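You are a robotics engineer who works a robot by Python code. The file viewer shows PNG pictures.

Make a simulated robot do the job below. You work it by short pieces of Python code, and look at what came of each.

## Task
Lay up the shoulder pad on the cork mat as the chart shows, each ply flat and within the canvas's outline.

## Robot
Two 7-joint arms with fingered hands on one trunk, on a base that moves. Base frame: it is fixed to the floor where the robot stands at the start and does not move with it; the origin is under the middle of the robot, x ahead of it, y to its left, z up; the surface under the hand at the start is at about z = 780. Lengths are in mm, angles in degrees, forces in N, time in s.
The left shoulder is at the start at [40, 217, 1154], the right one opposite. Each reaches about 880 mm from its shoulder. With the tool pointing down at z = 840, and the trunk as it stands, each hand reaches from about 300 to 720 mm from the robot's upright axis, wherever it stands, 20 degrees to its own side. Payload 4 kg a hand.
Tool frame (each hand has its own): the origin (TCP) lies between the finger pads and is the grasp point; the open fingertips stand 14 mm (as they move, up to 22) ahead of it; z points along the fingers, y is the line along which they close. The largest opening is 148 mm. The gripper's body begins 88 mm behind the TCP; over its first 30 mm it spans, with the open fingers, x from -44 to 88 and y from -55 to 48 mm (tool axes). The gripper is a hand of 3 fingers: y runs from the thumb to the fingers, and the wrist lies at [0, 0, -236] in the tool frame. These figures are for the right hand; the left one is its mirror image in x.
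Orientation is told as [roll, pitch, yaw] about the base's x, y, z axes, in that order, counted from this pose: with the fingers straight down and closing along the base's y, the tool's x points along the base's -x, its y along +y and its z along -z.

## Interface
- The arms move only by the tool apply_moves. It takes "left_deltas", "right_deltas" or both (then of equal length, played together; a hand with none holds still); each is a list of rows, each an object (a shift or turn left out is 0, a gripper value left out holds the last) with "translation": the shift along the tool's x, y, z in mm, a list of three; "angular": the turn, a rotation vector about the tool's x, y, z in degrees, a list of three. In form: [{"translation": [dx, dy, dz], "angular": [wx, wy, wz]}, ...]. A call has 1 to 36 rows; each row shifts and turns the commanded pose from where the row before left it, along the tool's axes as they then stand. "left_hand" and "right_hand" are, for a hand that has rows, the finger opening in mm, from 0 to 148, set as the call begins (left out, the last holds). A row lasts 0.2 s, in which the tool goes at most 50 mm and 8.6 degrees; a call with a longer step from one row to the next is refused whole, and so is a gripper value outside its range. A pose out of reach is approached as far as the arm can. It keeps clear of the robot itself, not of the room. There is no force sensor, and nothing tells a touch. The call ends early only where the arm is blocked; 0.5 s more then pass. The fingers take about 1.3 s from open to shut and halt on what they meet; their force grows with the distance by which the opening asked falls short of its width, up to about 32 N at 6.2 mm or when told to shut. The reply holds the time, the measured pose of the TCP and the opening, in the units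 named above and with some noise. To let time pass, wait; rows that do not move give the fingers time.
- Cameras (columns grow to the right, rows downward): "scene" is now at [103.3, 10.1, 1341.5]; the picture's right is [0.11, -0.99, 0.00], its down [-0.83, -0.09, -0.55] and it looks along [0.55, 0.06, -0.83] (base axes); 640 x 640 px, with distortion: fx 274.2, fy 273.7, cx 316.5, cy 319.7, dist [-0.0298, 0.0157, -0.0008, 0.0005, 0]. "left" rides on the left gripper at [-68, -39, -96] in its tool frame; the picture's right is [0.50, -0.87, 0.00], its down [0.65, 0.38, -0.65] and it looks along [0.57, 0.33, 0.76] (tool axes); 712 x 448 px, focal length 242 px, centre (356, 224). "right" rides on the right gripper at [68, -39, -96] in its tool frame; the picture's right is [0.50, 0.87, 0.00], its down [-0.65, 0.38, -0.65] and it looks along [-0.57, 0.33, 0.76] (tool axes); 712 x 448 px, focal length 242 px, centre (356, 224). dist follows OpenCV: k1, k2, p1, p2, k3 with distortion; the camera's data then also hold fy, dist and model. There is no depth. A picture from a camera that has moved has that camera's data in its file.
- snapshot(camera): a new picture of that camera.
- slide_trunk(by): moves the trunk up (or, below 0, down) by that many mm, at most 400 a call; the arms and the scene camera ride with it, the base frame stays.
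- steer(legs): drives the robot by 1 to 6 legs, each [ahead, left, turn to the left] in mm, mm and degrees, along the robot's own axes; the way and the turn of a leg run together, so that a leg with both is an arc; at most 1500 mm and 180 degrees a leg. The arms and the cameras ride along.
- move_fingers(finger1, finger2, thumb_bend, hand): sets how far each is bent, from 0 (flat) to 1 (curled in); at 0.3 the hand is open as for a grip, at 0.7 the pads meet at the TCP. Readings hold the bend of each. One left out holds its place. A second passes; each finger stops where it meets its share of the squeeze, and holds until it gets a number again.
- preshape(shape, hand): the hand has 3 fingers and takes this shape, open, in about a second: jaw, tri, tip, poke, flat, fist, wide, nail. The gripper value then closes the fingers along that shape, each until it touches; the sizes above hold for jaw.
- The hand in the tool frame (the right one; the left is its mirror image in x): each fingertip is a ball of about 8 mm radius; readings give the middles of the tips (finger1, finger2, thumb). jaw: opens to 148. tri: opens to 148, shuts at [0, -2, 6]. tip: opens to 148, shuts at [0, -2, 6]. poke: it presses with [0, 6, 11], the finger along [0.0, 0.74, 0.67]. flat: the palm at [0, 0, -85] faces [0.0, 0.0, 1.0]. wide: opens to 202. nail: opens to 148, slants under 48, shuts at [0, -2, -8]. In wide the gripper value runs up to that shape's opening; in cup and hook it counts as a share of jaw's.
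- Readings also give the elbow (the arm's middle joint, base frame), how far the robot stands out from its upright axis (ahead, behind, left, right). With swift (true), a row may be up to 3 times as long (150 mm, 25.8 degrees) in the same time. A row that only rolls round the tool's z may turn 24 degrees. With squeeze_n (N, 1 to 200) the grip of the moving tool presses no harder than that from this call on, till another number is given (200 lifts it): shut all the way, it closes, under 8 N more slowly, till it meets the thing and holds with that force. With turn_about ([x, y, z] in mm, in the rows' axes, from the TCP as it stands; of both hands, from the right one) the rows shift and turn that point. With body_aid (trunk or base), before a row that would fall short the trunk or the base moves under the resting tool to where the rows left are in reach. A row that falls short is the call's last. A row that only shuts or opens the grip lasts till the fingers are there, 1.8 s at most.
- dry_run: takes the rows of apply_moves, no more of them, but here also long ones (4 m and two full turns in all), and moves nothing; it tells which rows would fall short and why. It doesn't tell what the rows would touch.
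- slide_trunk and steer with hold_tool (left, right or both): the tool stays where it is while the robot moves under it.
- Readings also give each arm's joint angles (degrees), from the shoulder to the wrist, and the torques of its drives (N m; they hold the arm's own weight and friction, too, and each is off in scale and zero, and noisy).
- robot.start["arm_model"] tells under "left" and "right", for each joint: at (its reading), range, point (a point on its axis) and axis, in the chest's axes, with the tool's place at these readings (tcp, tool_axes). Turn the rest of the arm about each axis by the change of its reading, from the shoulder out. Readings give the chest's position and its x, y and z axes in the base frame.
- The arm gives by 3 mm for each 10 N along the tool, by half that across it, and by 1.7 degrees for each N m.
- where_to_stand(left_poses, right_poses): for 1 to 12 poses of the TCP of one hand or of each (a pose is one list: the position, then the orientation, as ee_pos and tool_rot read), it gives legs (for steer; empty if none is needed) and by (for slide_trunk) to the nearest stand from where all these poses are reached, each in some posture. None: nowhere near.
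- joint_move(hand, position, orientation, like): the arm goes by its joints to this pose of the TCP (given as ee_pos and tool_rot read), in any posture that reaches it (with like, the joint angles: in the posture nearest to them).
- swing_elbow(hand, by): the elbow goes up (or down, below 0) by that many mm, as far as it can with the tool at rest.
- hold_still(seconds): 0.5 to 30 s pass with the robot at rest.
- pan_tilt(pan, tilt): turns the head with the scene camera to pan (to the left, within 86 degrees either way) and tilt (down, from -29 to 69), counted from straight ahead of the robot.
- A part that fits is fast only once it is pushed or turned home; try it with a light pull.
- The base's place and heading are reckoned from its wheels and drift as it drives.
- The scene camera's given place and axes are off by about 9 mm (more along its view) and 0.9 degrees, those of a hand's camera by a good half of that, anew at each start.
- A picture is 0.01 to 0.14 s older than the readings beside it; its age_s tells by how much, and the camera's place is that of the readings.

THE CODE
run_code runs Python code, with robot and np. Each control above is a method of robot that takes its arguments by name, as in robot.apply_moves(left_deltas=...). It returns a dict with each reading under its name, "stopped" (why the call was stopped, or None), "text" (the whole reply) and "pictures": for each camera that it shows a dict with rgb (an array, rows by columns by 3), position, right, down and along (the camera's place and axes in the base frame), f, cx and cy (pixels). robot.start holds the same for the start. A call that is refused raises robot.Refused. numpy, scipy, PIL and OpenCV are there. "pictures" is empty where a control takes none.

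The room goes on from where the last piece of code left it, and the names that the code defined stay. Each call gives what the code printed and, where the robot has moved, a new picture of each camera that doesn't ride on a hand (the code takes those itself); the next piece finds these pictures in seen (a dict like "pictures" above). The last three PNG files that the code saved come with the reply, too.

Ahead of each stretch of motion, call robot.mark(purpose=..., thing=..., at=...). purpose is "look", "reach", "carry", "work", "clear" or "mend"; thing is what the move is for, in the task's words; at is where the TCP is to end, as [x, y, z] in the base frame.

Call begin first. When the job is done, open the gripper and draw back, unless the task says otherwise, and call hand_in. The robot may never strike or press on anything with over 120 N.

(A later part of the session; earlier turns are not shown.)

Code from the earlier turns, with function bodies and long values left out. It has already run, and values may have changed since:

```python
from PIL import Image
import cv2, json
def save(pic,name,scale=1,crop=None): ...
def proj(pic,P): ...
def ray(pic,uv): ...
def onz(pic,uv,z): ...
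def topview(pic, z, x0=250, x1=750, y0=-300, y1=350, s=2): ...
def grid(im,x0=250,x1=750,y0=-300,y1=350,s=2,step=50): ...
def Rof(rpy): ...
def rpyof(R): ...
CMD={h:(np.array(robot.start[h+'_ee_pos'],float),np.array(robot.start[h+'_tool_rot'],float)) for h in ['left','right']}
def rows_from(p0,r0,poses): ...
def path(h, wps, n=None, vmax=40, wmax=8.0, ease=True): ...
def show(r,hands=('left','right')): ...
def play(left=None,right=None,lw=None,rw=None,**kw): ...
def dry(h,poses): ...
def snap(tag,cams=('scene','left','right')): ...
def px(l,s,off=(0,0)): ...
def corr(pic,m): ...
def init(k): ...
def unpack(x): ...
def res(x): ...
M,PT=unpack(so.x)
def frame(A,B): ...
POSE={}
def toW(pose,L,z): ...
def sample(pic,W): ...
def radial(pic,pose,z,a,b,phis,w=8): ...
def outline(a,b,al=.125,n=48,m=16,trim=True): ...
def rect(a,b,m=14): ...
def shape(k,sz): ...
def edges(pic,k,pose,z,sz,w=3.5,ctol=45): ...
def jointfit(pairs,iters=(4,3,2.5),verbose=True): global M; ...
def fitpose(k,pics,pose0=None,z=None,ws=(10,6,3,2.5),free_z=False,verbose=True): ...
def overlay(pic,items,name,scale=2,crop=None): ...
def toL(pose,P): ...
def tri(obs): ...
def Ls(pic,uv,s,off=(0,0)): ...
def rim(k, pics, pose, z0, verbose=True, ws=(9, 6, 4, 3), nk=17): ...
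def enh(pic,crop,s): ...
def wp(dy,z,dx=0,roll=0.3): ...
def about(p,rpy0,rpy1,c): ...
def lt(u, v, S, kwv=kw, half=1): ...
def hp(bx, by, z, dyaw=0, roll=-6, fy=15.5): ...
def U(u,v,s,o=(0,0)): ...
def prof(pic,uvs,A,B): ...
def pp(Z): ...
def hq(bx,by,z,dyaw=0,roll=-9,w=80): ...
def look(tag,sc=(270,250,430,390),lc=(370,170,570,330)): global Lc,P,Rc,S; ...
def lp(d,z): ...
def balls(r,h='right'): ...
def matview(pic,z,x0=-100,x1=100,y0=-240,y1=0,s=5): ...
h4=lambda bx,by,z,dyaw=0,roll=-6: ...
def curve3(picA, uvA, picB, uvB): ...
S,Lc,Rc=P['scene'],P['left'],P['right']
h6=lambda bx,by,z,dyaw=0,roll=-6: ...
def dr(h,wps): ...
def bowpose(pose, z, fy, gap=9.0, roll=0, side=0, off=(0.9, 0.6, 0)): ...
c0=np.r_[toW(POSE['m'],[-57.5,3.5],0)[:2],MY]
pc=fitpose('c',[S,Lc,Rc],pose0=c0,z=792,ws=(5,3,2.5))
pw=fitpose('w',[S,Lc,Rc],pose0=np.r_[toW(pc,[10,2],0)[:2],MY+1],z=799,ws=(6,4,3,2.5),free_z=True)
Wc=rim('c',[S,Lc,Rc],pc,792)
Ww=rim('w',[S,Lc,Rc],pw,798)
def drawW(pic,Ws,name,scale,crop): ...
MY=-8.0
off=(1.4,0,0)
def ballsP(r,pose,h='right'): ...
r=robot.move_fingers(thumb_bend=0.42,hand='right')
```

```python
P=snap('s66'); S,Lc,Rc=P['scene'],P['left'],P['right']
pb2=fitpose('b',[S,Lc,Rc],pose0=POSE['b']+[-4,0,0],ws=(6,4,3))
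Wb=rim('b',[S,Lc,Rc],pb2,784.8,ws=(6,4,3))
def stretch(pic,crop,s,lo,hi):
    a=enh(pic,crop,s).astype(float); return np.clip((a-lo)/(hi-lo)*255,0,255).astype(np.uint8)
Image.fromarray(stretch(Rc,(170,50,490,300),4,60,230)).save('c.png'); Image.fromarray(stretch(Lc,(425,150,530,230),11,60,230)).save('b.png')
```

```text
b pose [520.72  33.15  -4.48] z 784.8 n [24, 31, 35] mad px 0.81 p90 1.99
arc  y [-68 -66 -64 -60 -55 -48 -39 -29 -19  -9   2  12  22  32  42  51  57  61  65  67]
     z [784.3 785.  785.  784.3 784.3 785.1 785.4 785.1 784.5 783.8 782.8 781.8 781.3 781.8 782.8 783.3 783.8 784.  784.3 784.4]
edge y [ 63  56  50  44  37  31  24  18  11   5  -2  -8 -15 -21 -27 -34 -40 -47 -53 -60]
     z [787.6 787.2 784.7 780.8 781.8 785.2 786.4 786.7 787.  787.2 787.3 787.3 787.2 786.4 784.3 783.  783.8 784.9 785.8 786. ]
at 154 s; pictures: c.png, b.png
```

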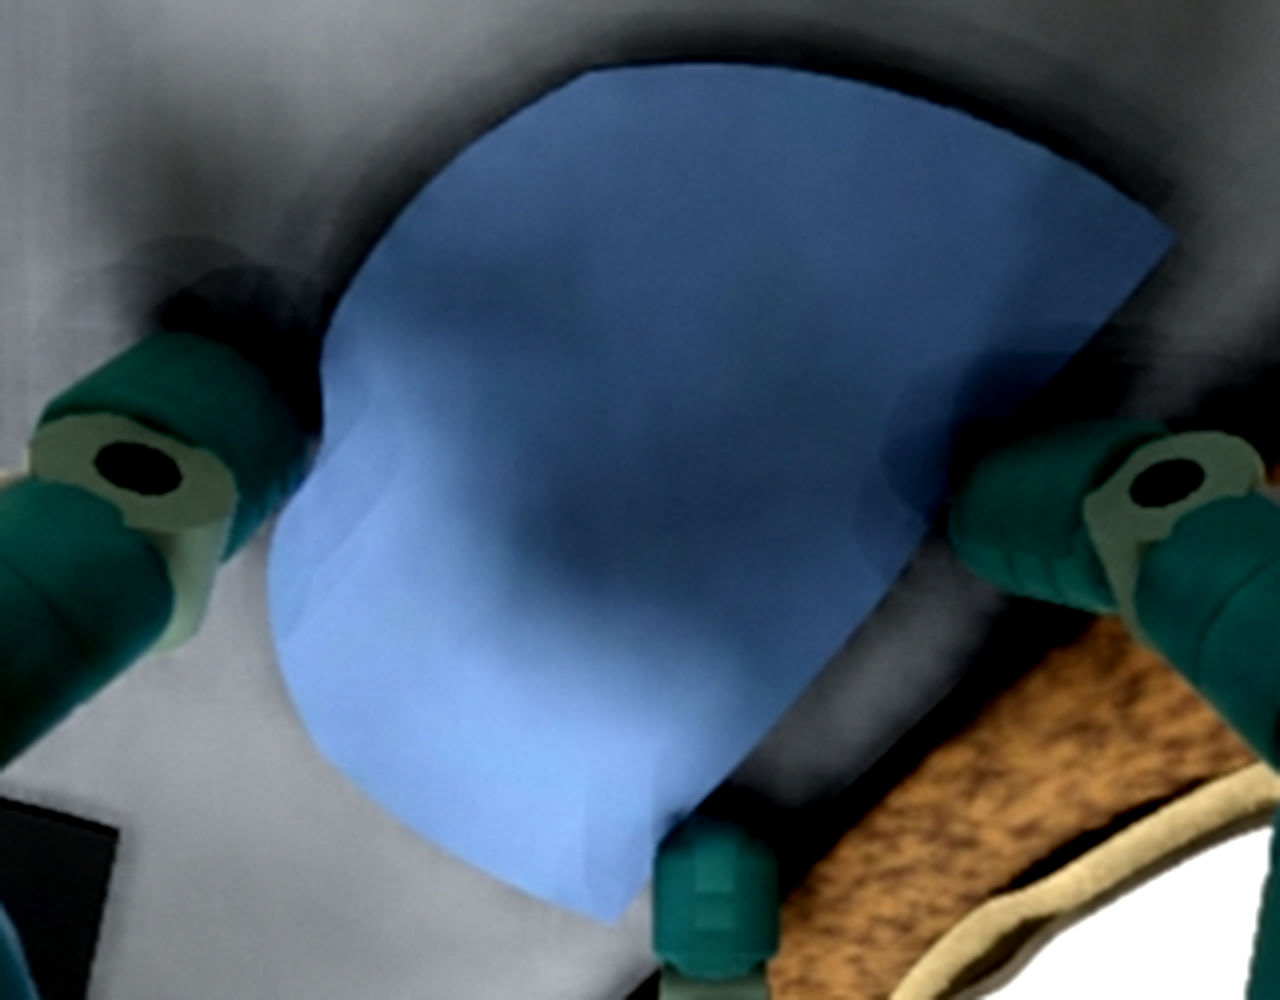

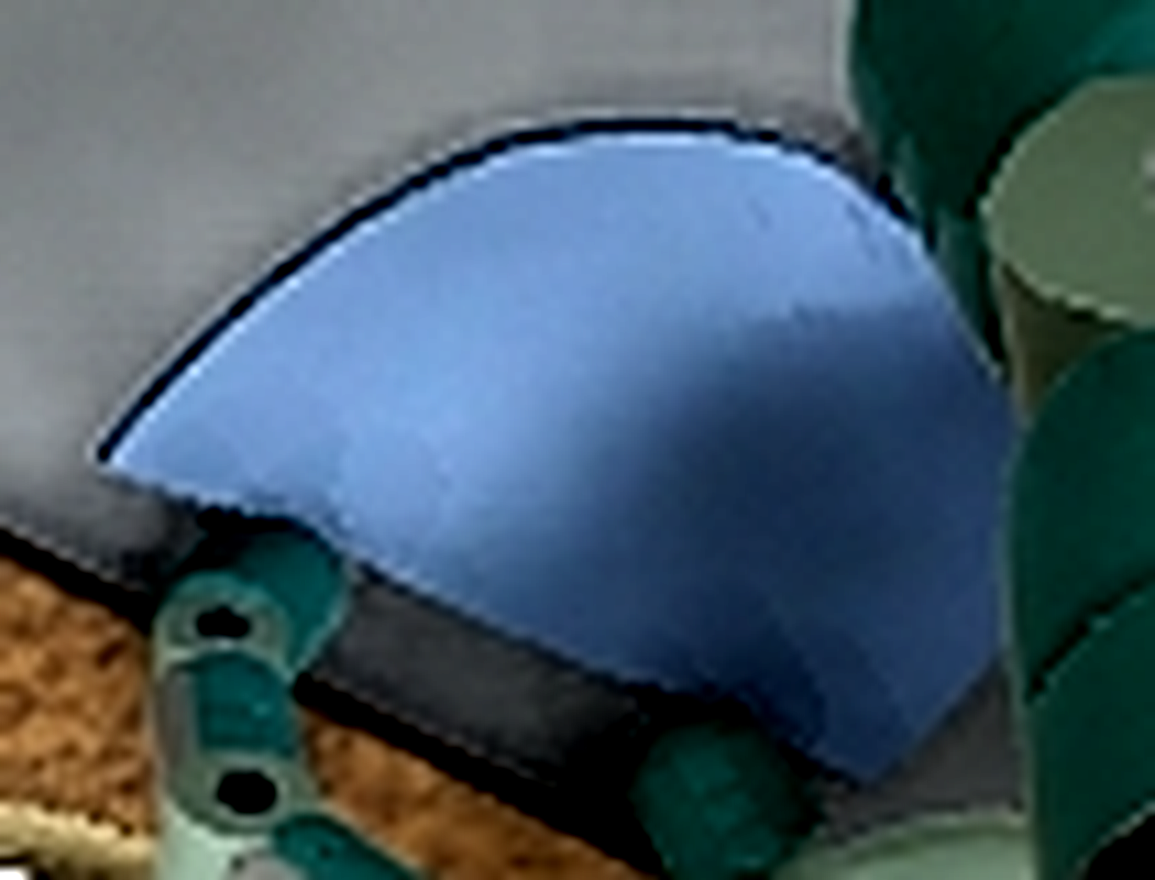

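```python
r=robot.move_fingers(thumb_bend=0.465,hand='right'); show(r,['right']); ballsP(r,POSE['b'])
look('s67',sc=(270,230,390,330),lc=(400,130,600,290))
```

```text
t 155.3 stopped None base [-1.5, -2.1, -0.2] chest [6.3, 1.2, 1155.5]
right [540.8, 31.5, 796.1] [0.2, 0.1, 86.1] cmd [540.   31.3 793.3] [ 0.  0. 86.] w 67.8 bend [0.52, 0.52, 0.46] tips [[36.3, 21.0, 6.1], [-35.6, 20.6, 6.2], [-0.2, -52.3, 5.4]]
   q [81.1, 3.2, -99.1, 69.1, -123.0, 93.0, 43.3] tq [19.65, -0.68, 7.25, 1.39, -0.09, -0.25, 0.17] elbow [401.2, -205.9, 1096.2]
balls [[-7.0, -36.0, 790.1], [-6.7, 35.9, 789.9], [66.3, 0.7, 790.5]]
at 155 s; pictures: scene, a.png, b.png, c.png
```

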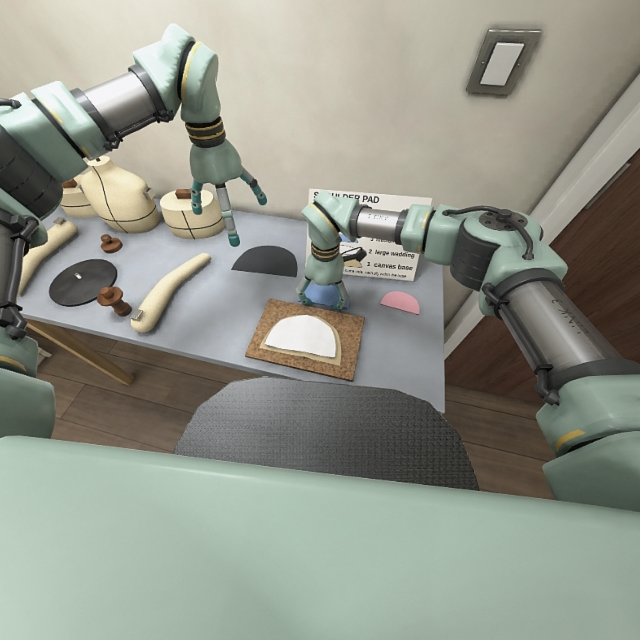

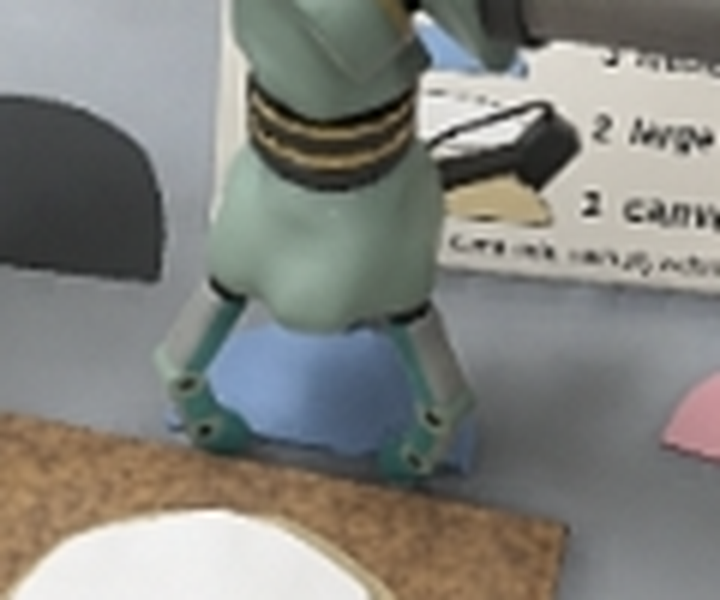

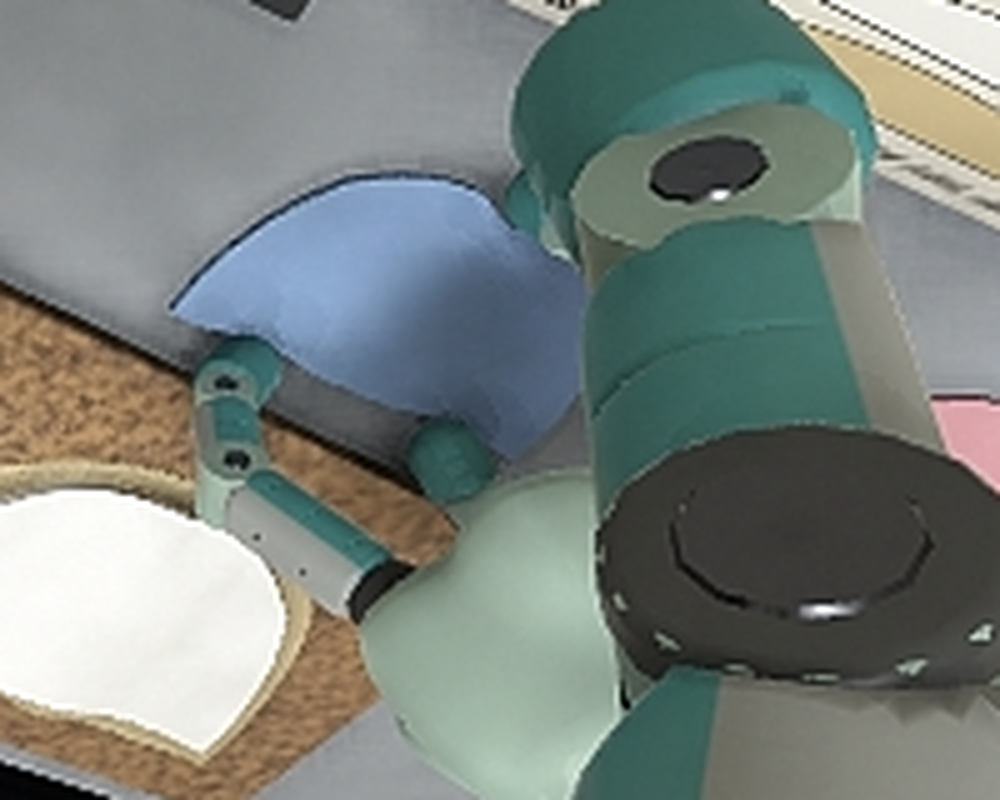

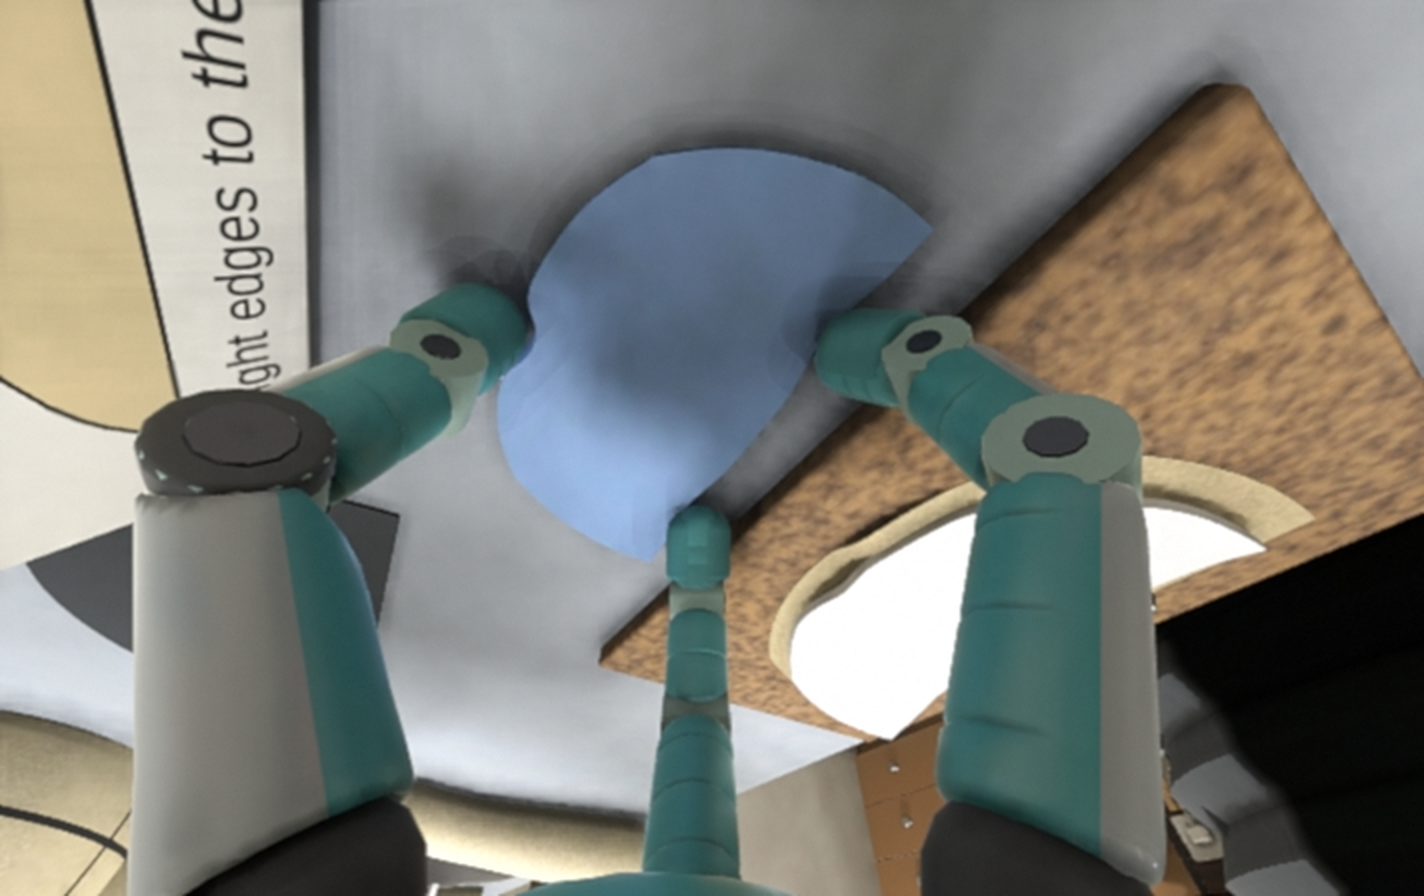

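```python
robot.mark(purpose='carry',thing='medium wadding',at=[float(v) for v in bowpose(POSE['b'],812,20.8,off=off)[0]])
r=play(right=[bowpose(POSE['b'],z,20.8,off=off) for z in (795.5,798,801,804.5,808)]); ballsP(r,POSE['b'])
look('s68',sc=(270,230,390,330),lc=(400,130,600,290))
```

```text
balls [[-8.9, -35.6, 802.3], [-8.6, 36.3, 801.9], [64.0, 0.7, 802.0]]
at 157 s; pictures: scene, a.png, b.png, c.png
```

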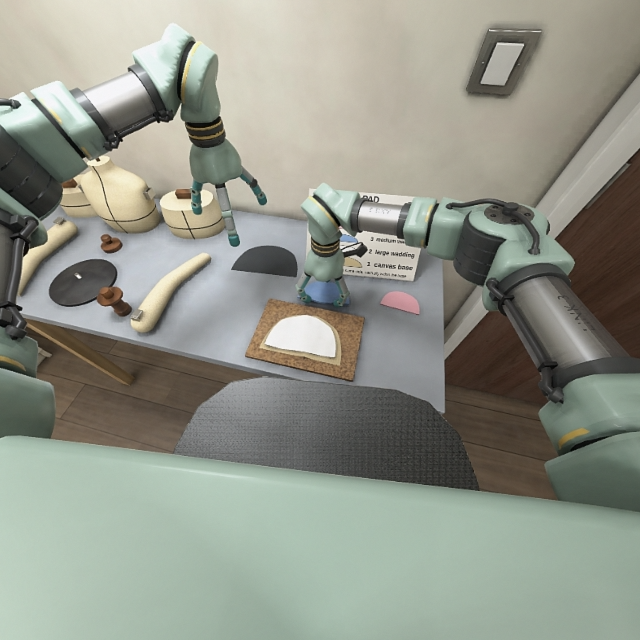

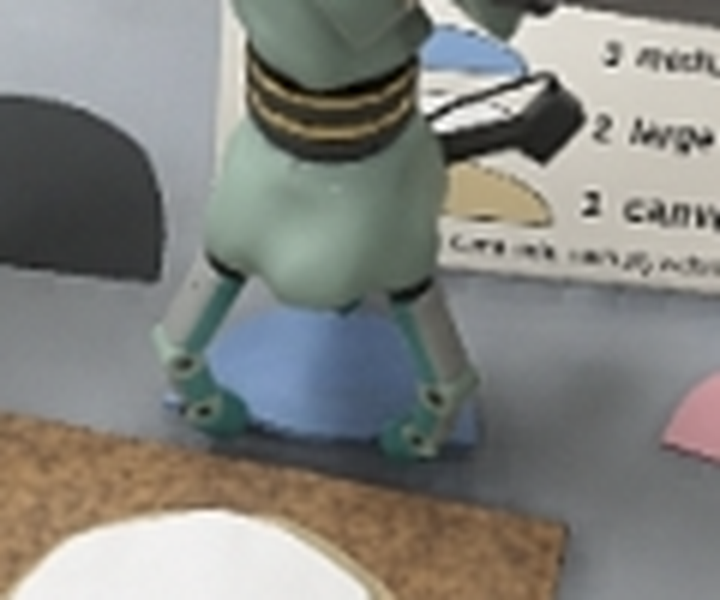

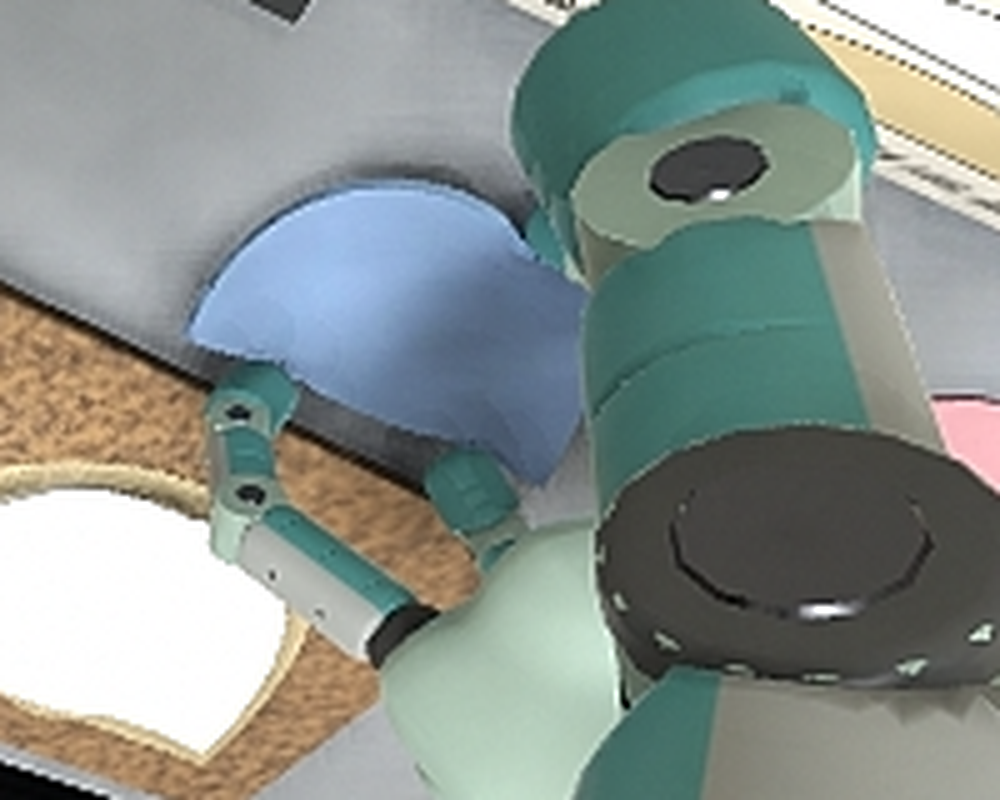

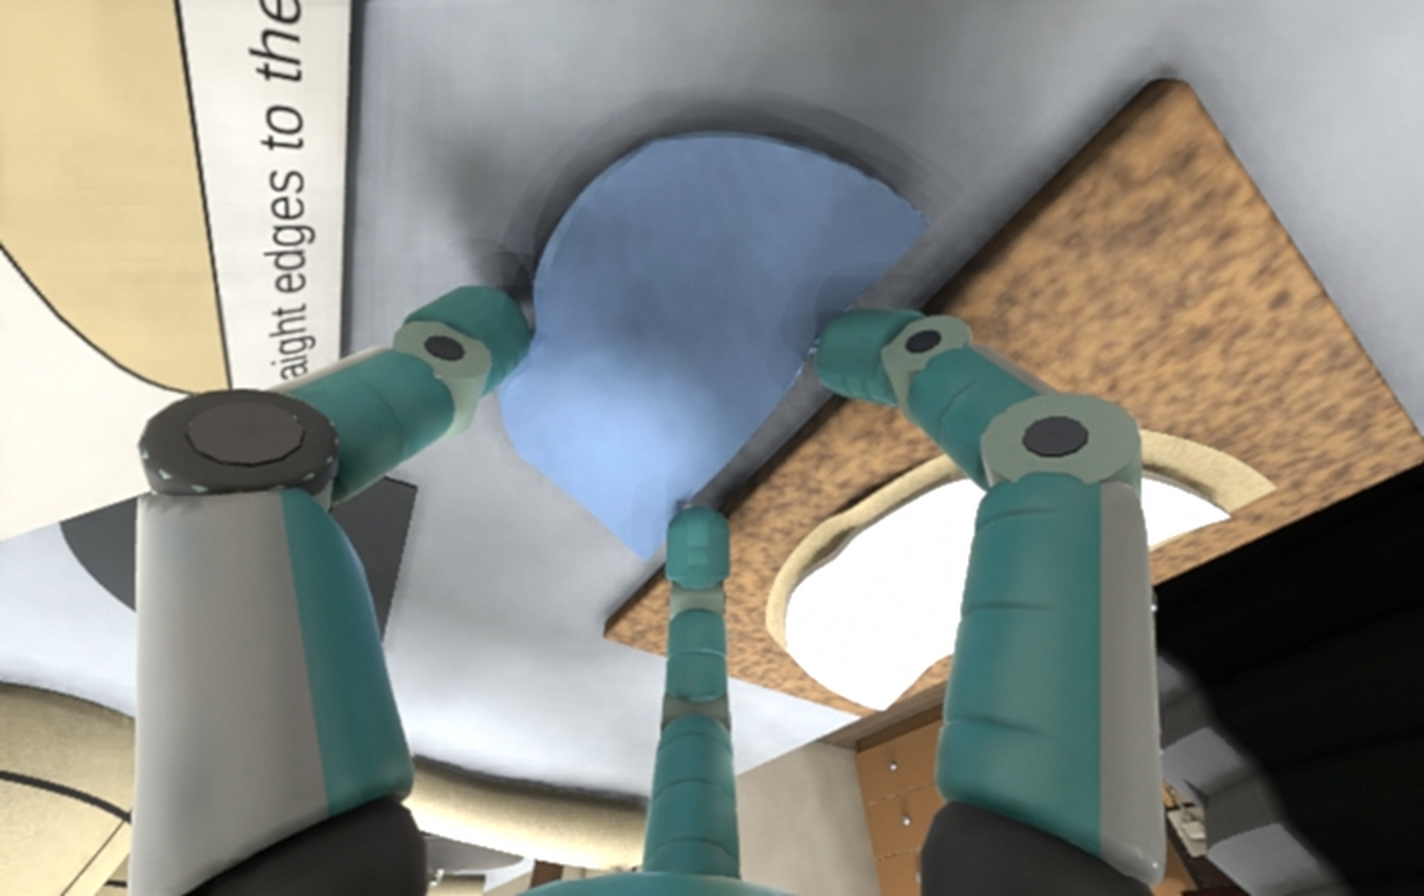

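```python
robot.mark(purpose='carry',thing='medium wadding',at=[float(v) for v in bowpose(POSE['b'],846,20.8,off=off)[0]])
r=play(right=[bowpose(POSE['b'],z,20.8,off=off) for z in (811,815,820,826,833,840,846)]); ballsP(r,POSE['b'])
look('s69',sc=(270,220,390,320),lc=(400,130,600,290))
```

```text
balls [[-9.0, -36.5, 841.5], [-8.7, 35.4, 841.2], [63.8, -0.2, 841.4]]
at 159 s; pictures: scene, a.png, b.png, c.png
```

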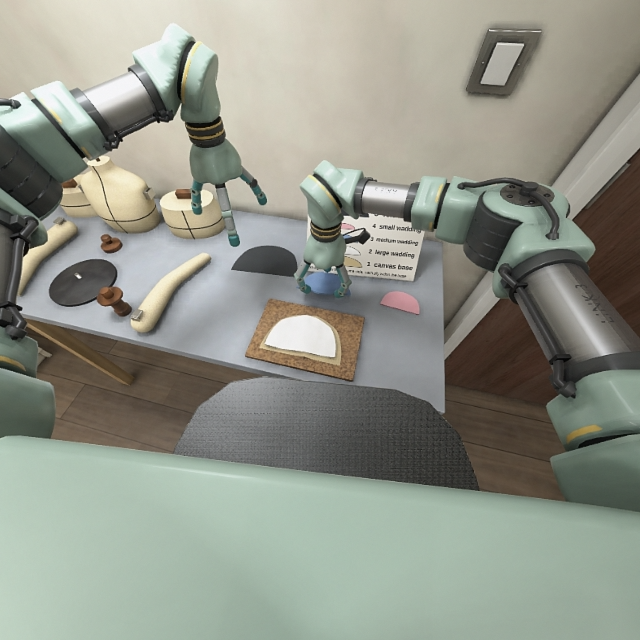

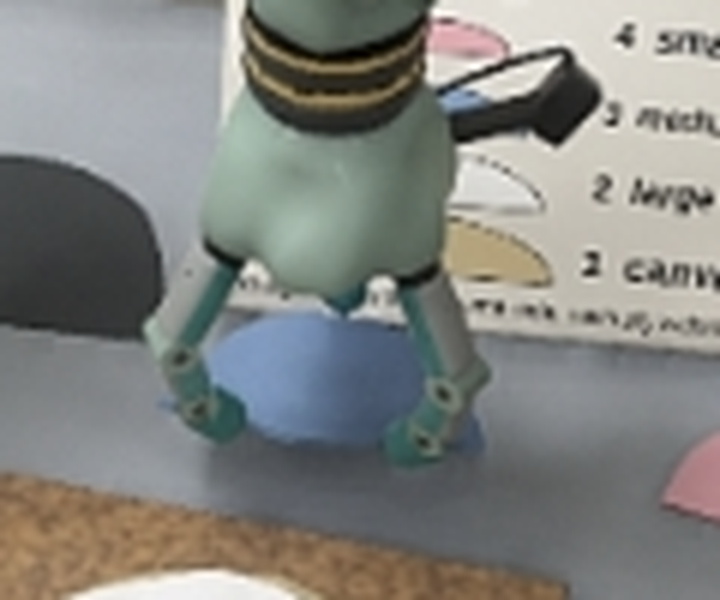

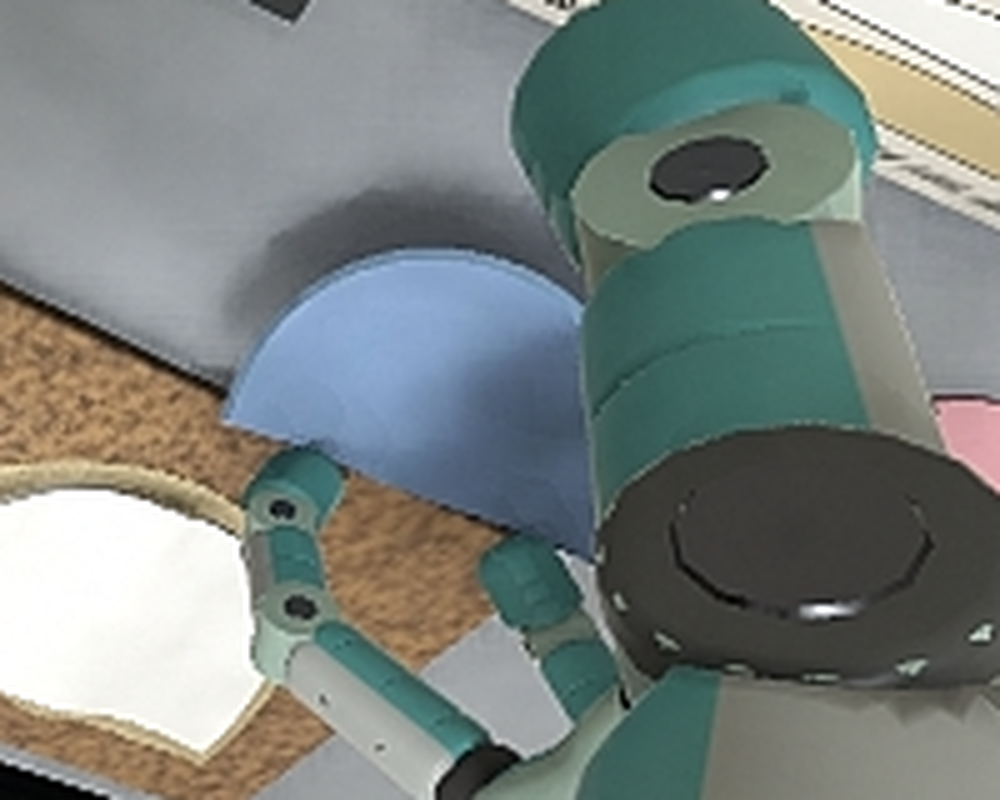

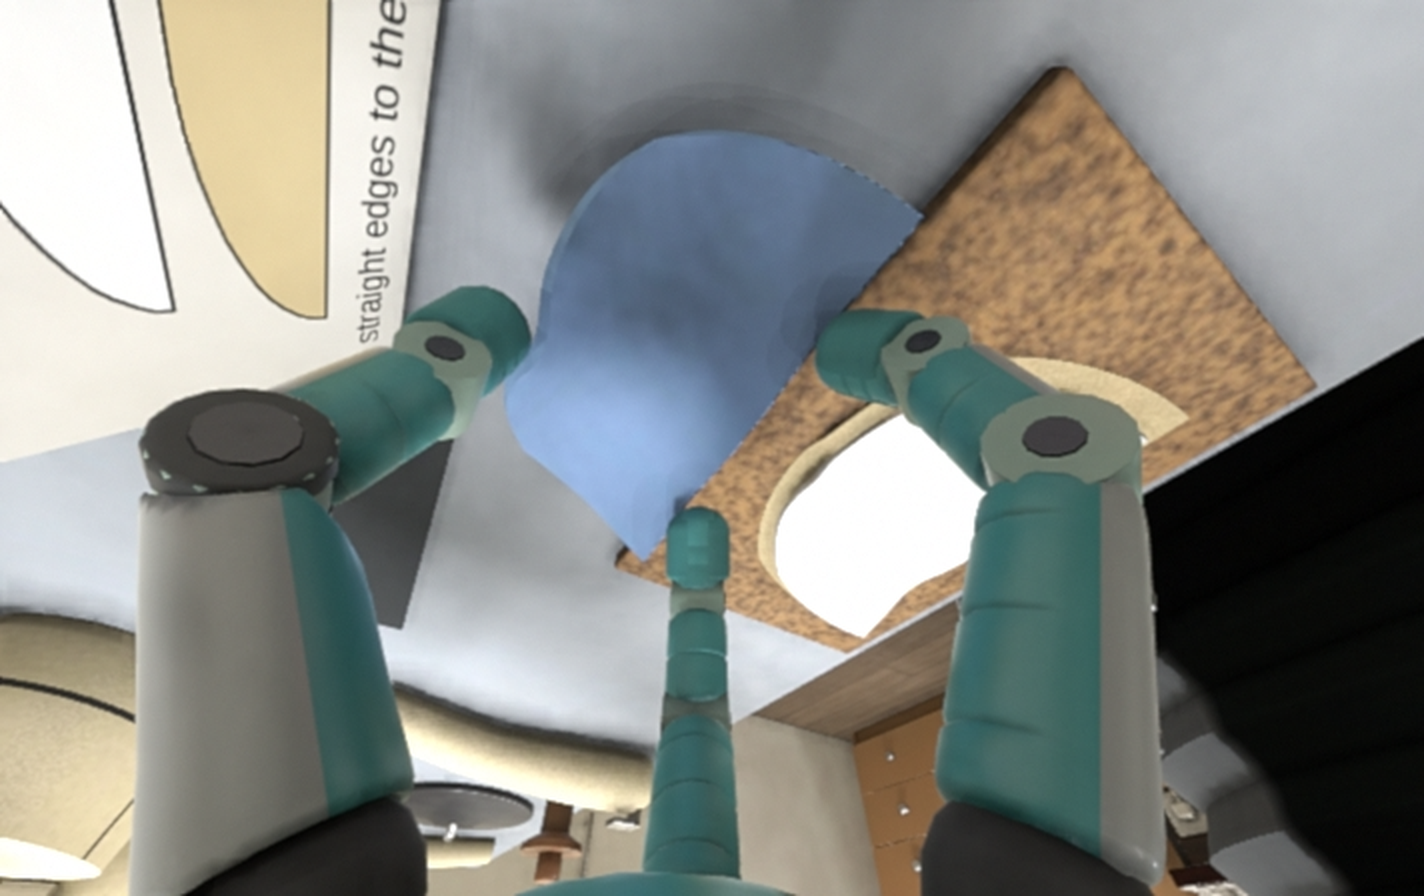

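```python
TB=np.r_[toW(POSE['c'],[14.5,0.7],0)[:2],-7.2]
off2=(1.2,0.3,0)
robot.mark(purpose='carry',thing='medium wadding',at=[float(v) for v in bowpose(TB,820,20.8,off=off2)[0]])
a=bowpose(POSE['b'],846,20.8,off=off); b=bowpose(TB,843,20.8,off=off2)
ps=path('right',[((a[0]+b[0])/2+[0,0,7],(a[1]+b[1])/2),b],n=11)+[bowpose(TB,z,20.8,off=off2) for z in (837,831)]
r=play(right=ps); ballsP(r,TB)
look('s70',sc=(245,280,365,385),lc=(330,170,530,330))
```

```text
balls [[-9.0, -36.2, 825.0], [-8.7, 35.7, 824.8], [63.8, 0.2, 824.8]]
at 162 s; pictures: scene, a.png, b.png, c.png
```

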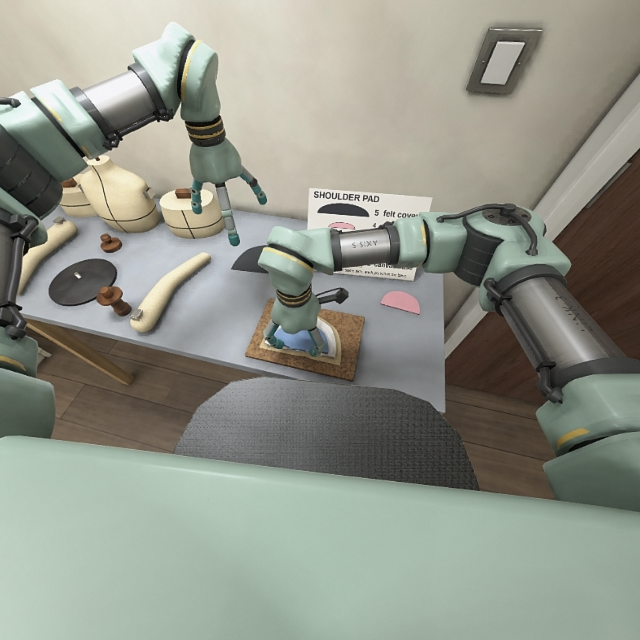

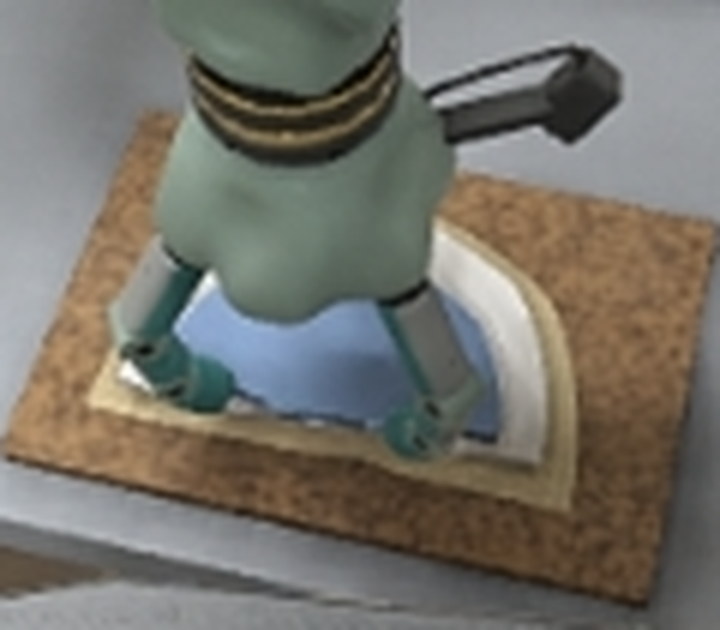

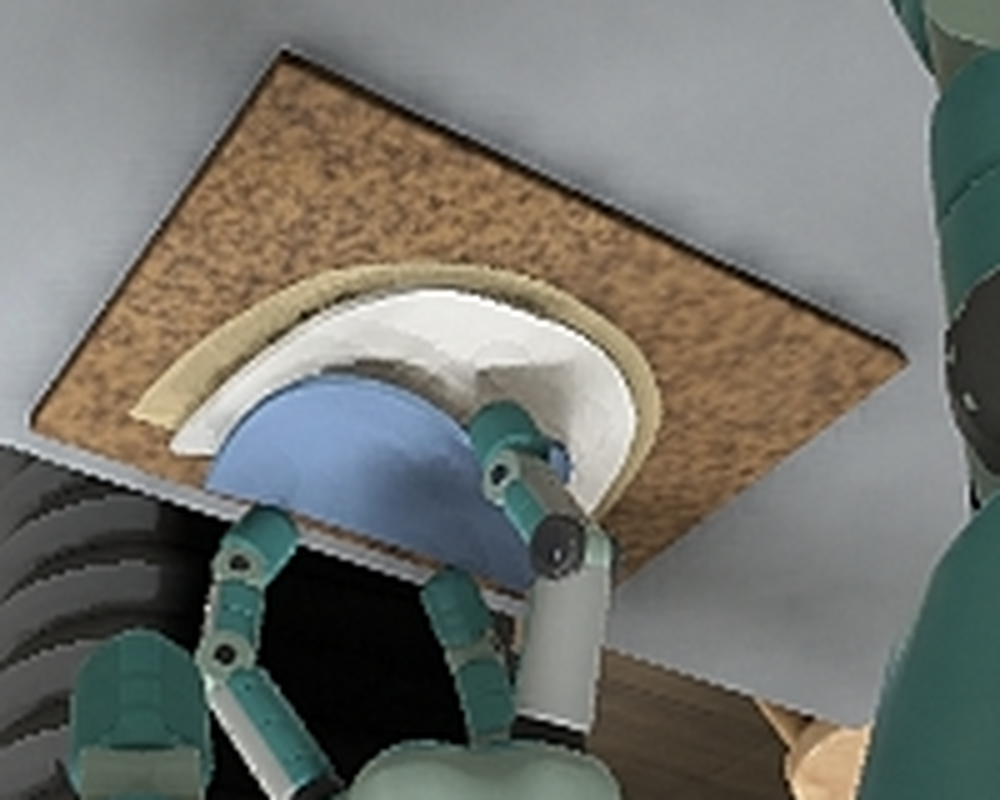

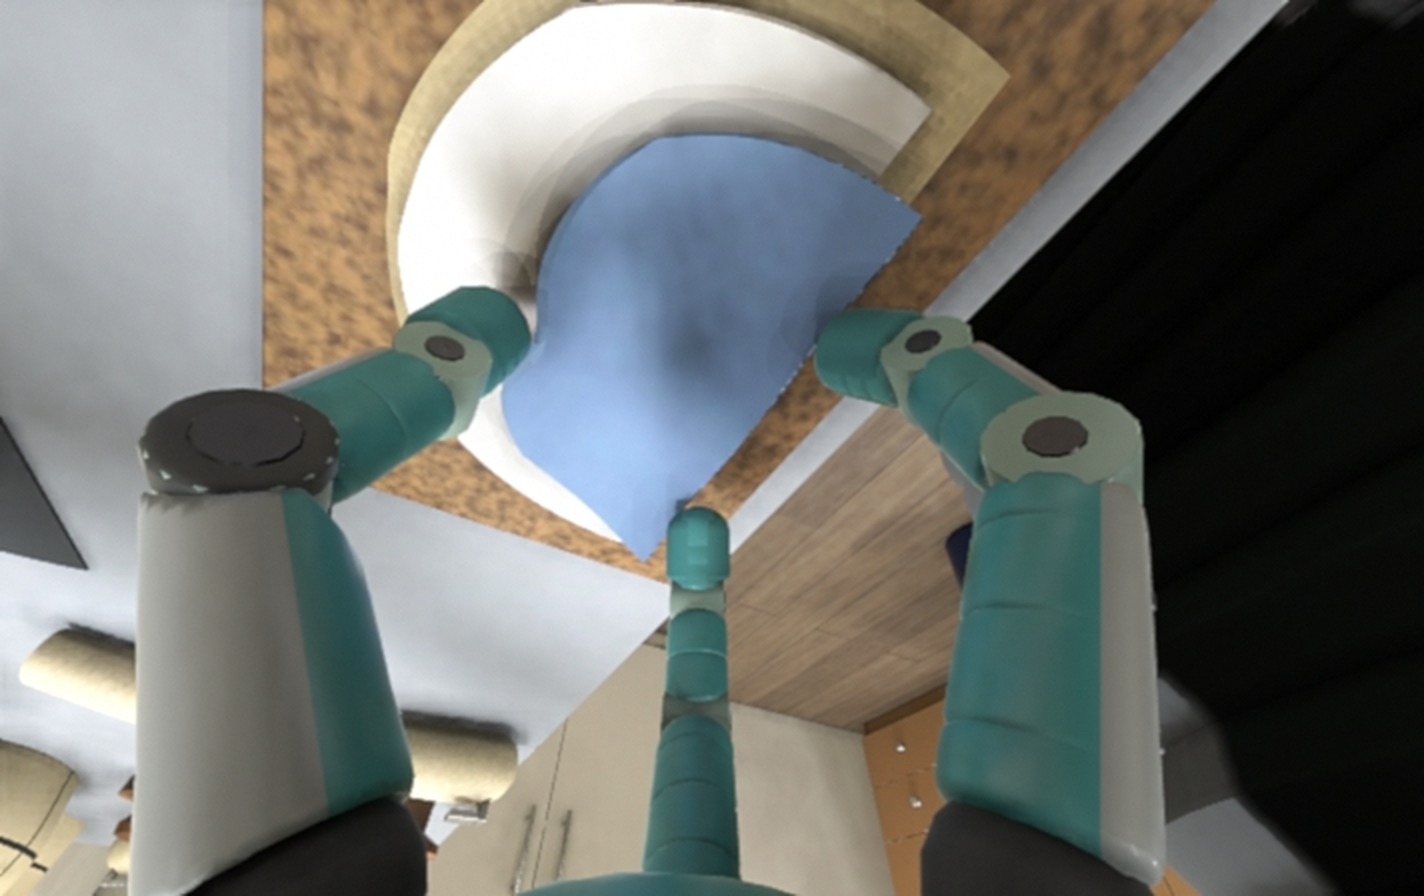

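```python
r=play(right=[bowpose(TB,z,20.8,off=off2) for z in (826,822,819.5)]); ballsP(r,TB)
Pa=snap('s71',['right']); save(Pa['right'],'b.png',2)
robot.mark(purpose='clear',thing='medium wadding',at=[float(v) for v in CMD['right'][0]])
r=robot.move_fingers(thumb_bend=0.35,hand='right'); ballsP(r,TB)
P=snap('s72'); S,Lc,Rc=P['scene'],P['left'],P['right']; save(Rc,'c.png',2); save(Lc,'a.png',6,(330,190,500,310))
```

```text
balls [[-10.2, -34.9, 814.4], [-9.9, 37.0, 814.2], [62.6, 1.4, 814.2]]
balls [[-10.2, -35.0, 814.3], [-9.9, 36.9, 814.1], [86.2, 1.2, 814.3]]
at 163 s; pictures: scene, b.png, c.png, a.png
```

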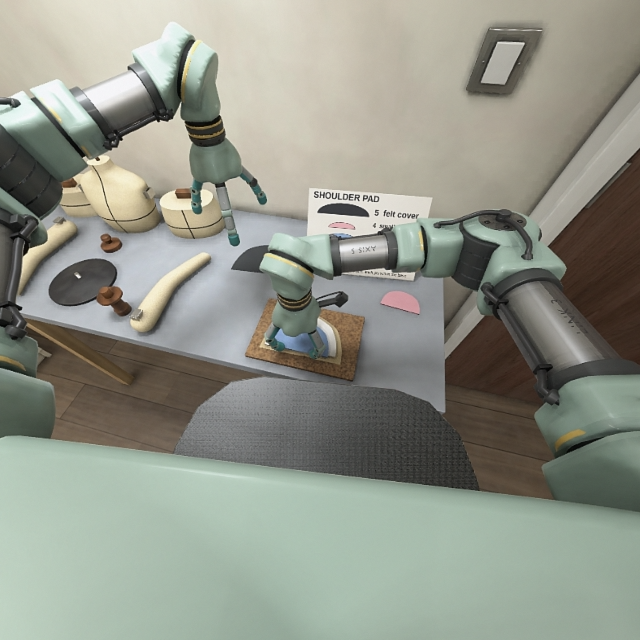

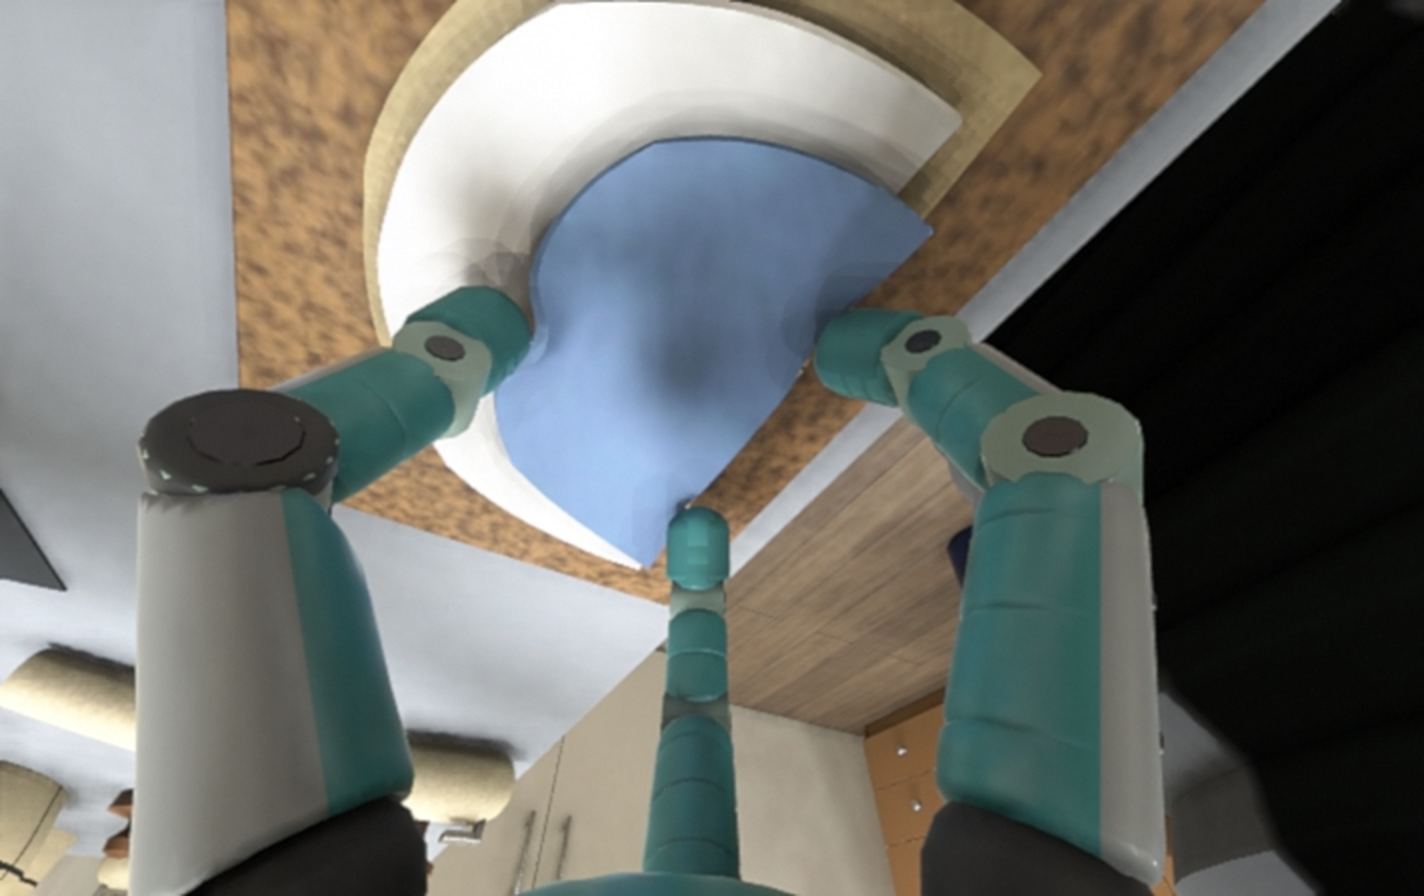

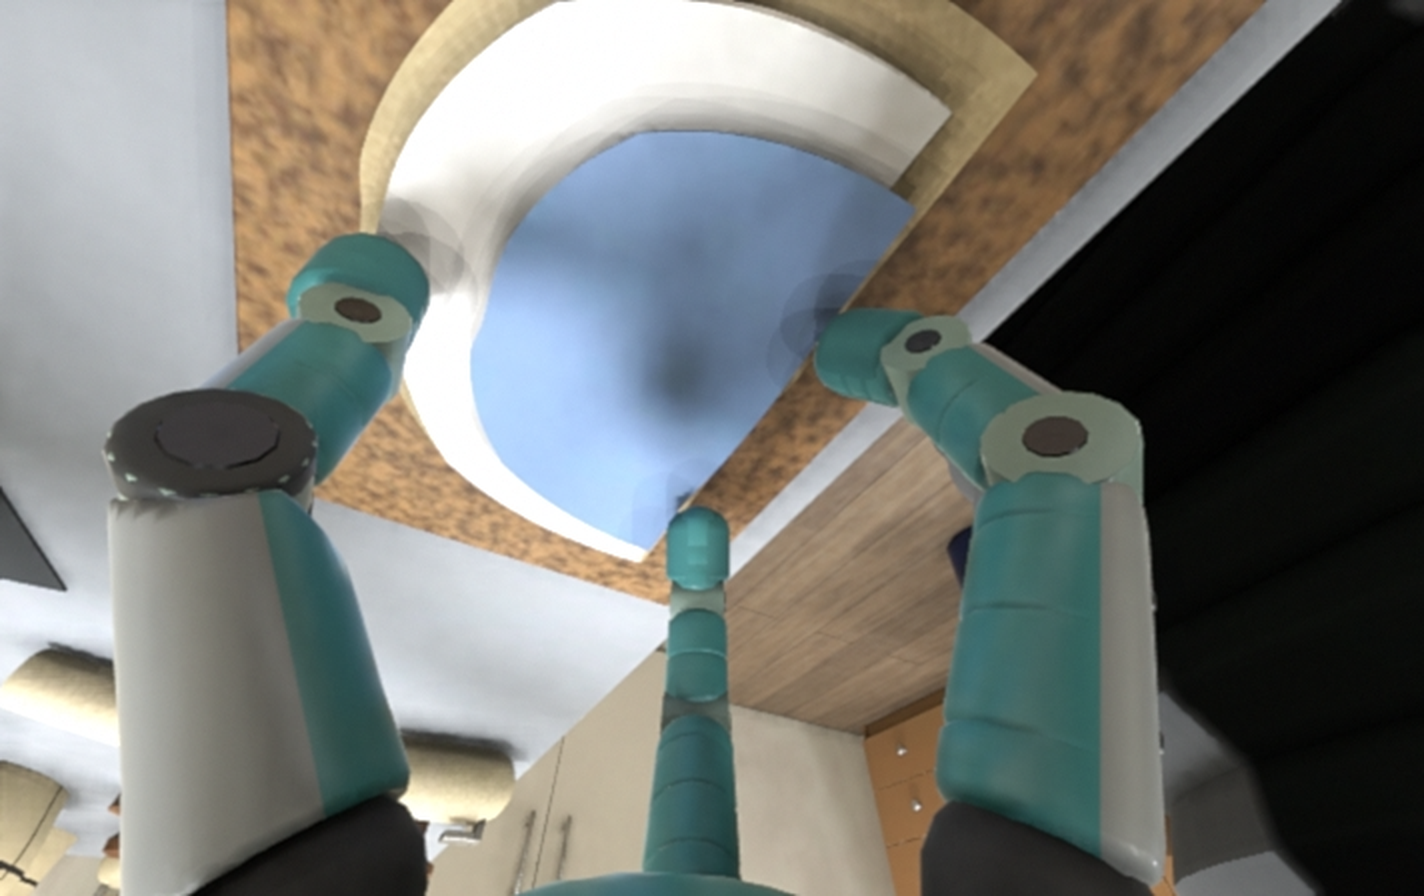

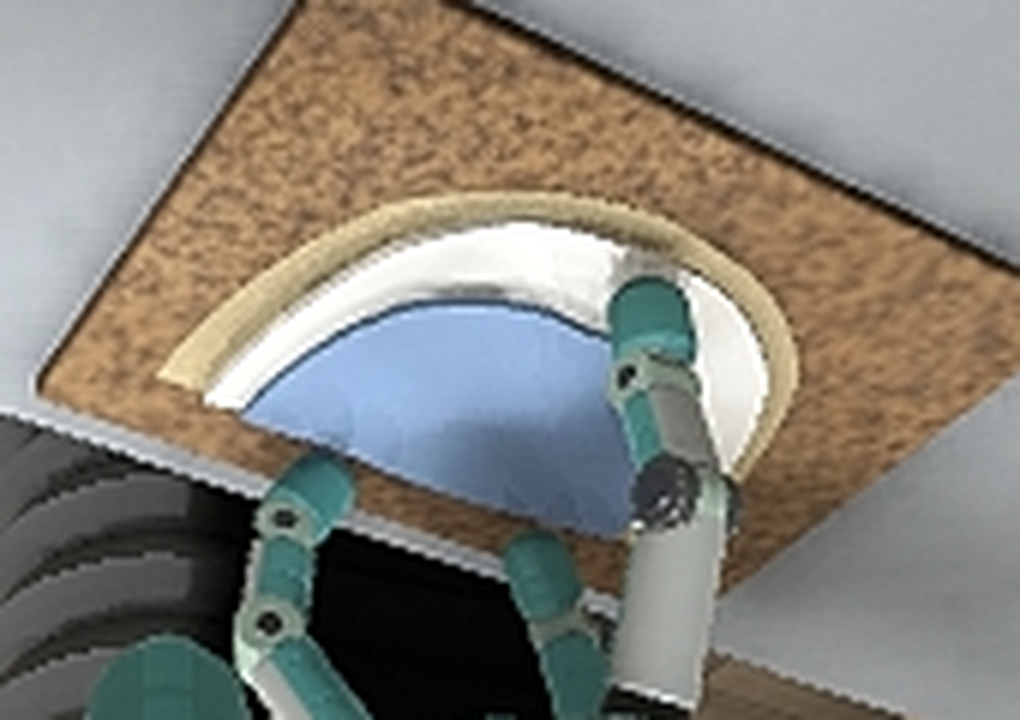

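```python
offp=(0.0,0,0)
pp_=bowpose(POSE['p'],842,16,off=offp)
robot.mark(purpose='reach',thing='small wadding',at=[float(v) for v in bowpose(POSE['p'],794,16,off=offp)[0]])
a=bowpose(TB,822,20.8,gap=13,off=off2); b=bowpose(TB,846,20.8,gap=14,off=off2)
r=play(right=[a,bowpose(TB,830,20.8,gap=14.5,off=off2)])
ps=path('right',[(b[0]+[8,-14,0],b[1]),((b[0]+pp_[0])/2+[0,0,16],(b[1]+pp_[1])/2),pp_],vmax=40)
r=play(right=ps,rw=48); show(r,['right'])
look('s73'); Image.fromarray(matview(S,800,y0=-120,y1=120)).save('a.png'); save(Lc,'b.png',6,(330,170,510,310))
```

```text
t 166.8 stopped None base [-1.5, -2.1, -0.2] chest [6.0, 0.9, 1153.7]
right [530.6, -164.4, 843.2] [0.1, 0.1, 76.0] cmd [ 532.6 -165.3  842. ] [ 0.   0.  76.2] w 49.5 bend [0.57, 0.57, 0.57] tips [[26.4, 15.5, 5.2], [-27.9, 16.8, 5.0], [0.0, -32.1, 6.2]]
   q [86.7, 32.3, -98.4, 92.0, -122.3, 95.6, 45.1] tq [19.24, -0.28, 8.79, 0.94, -0.03, -0.26, 0.21] elbow [366.2, -387.0, 1134.8]
at 167 s; pictures: scene, c.png, a.png, b.png
```

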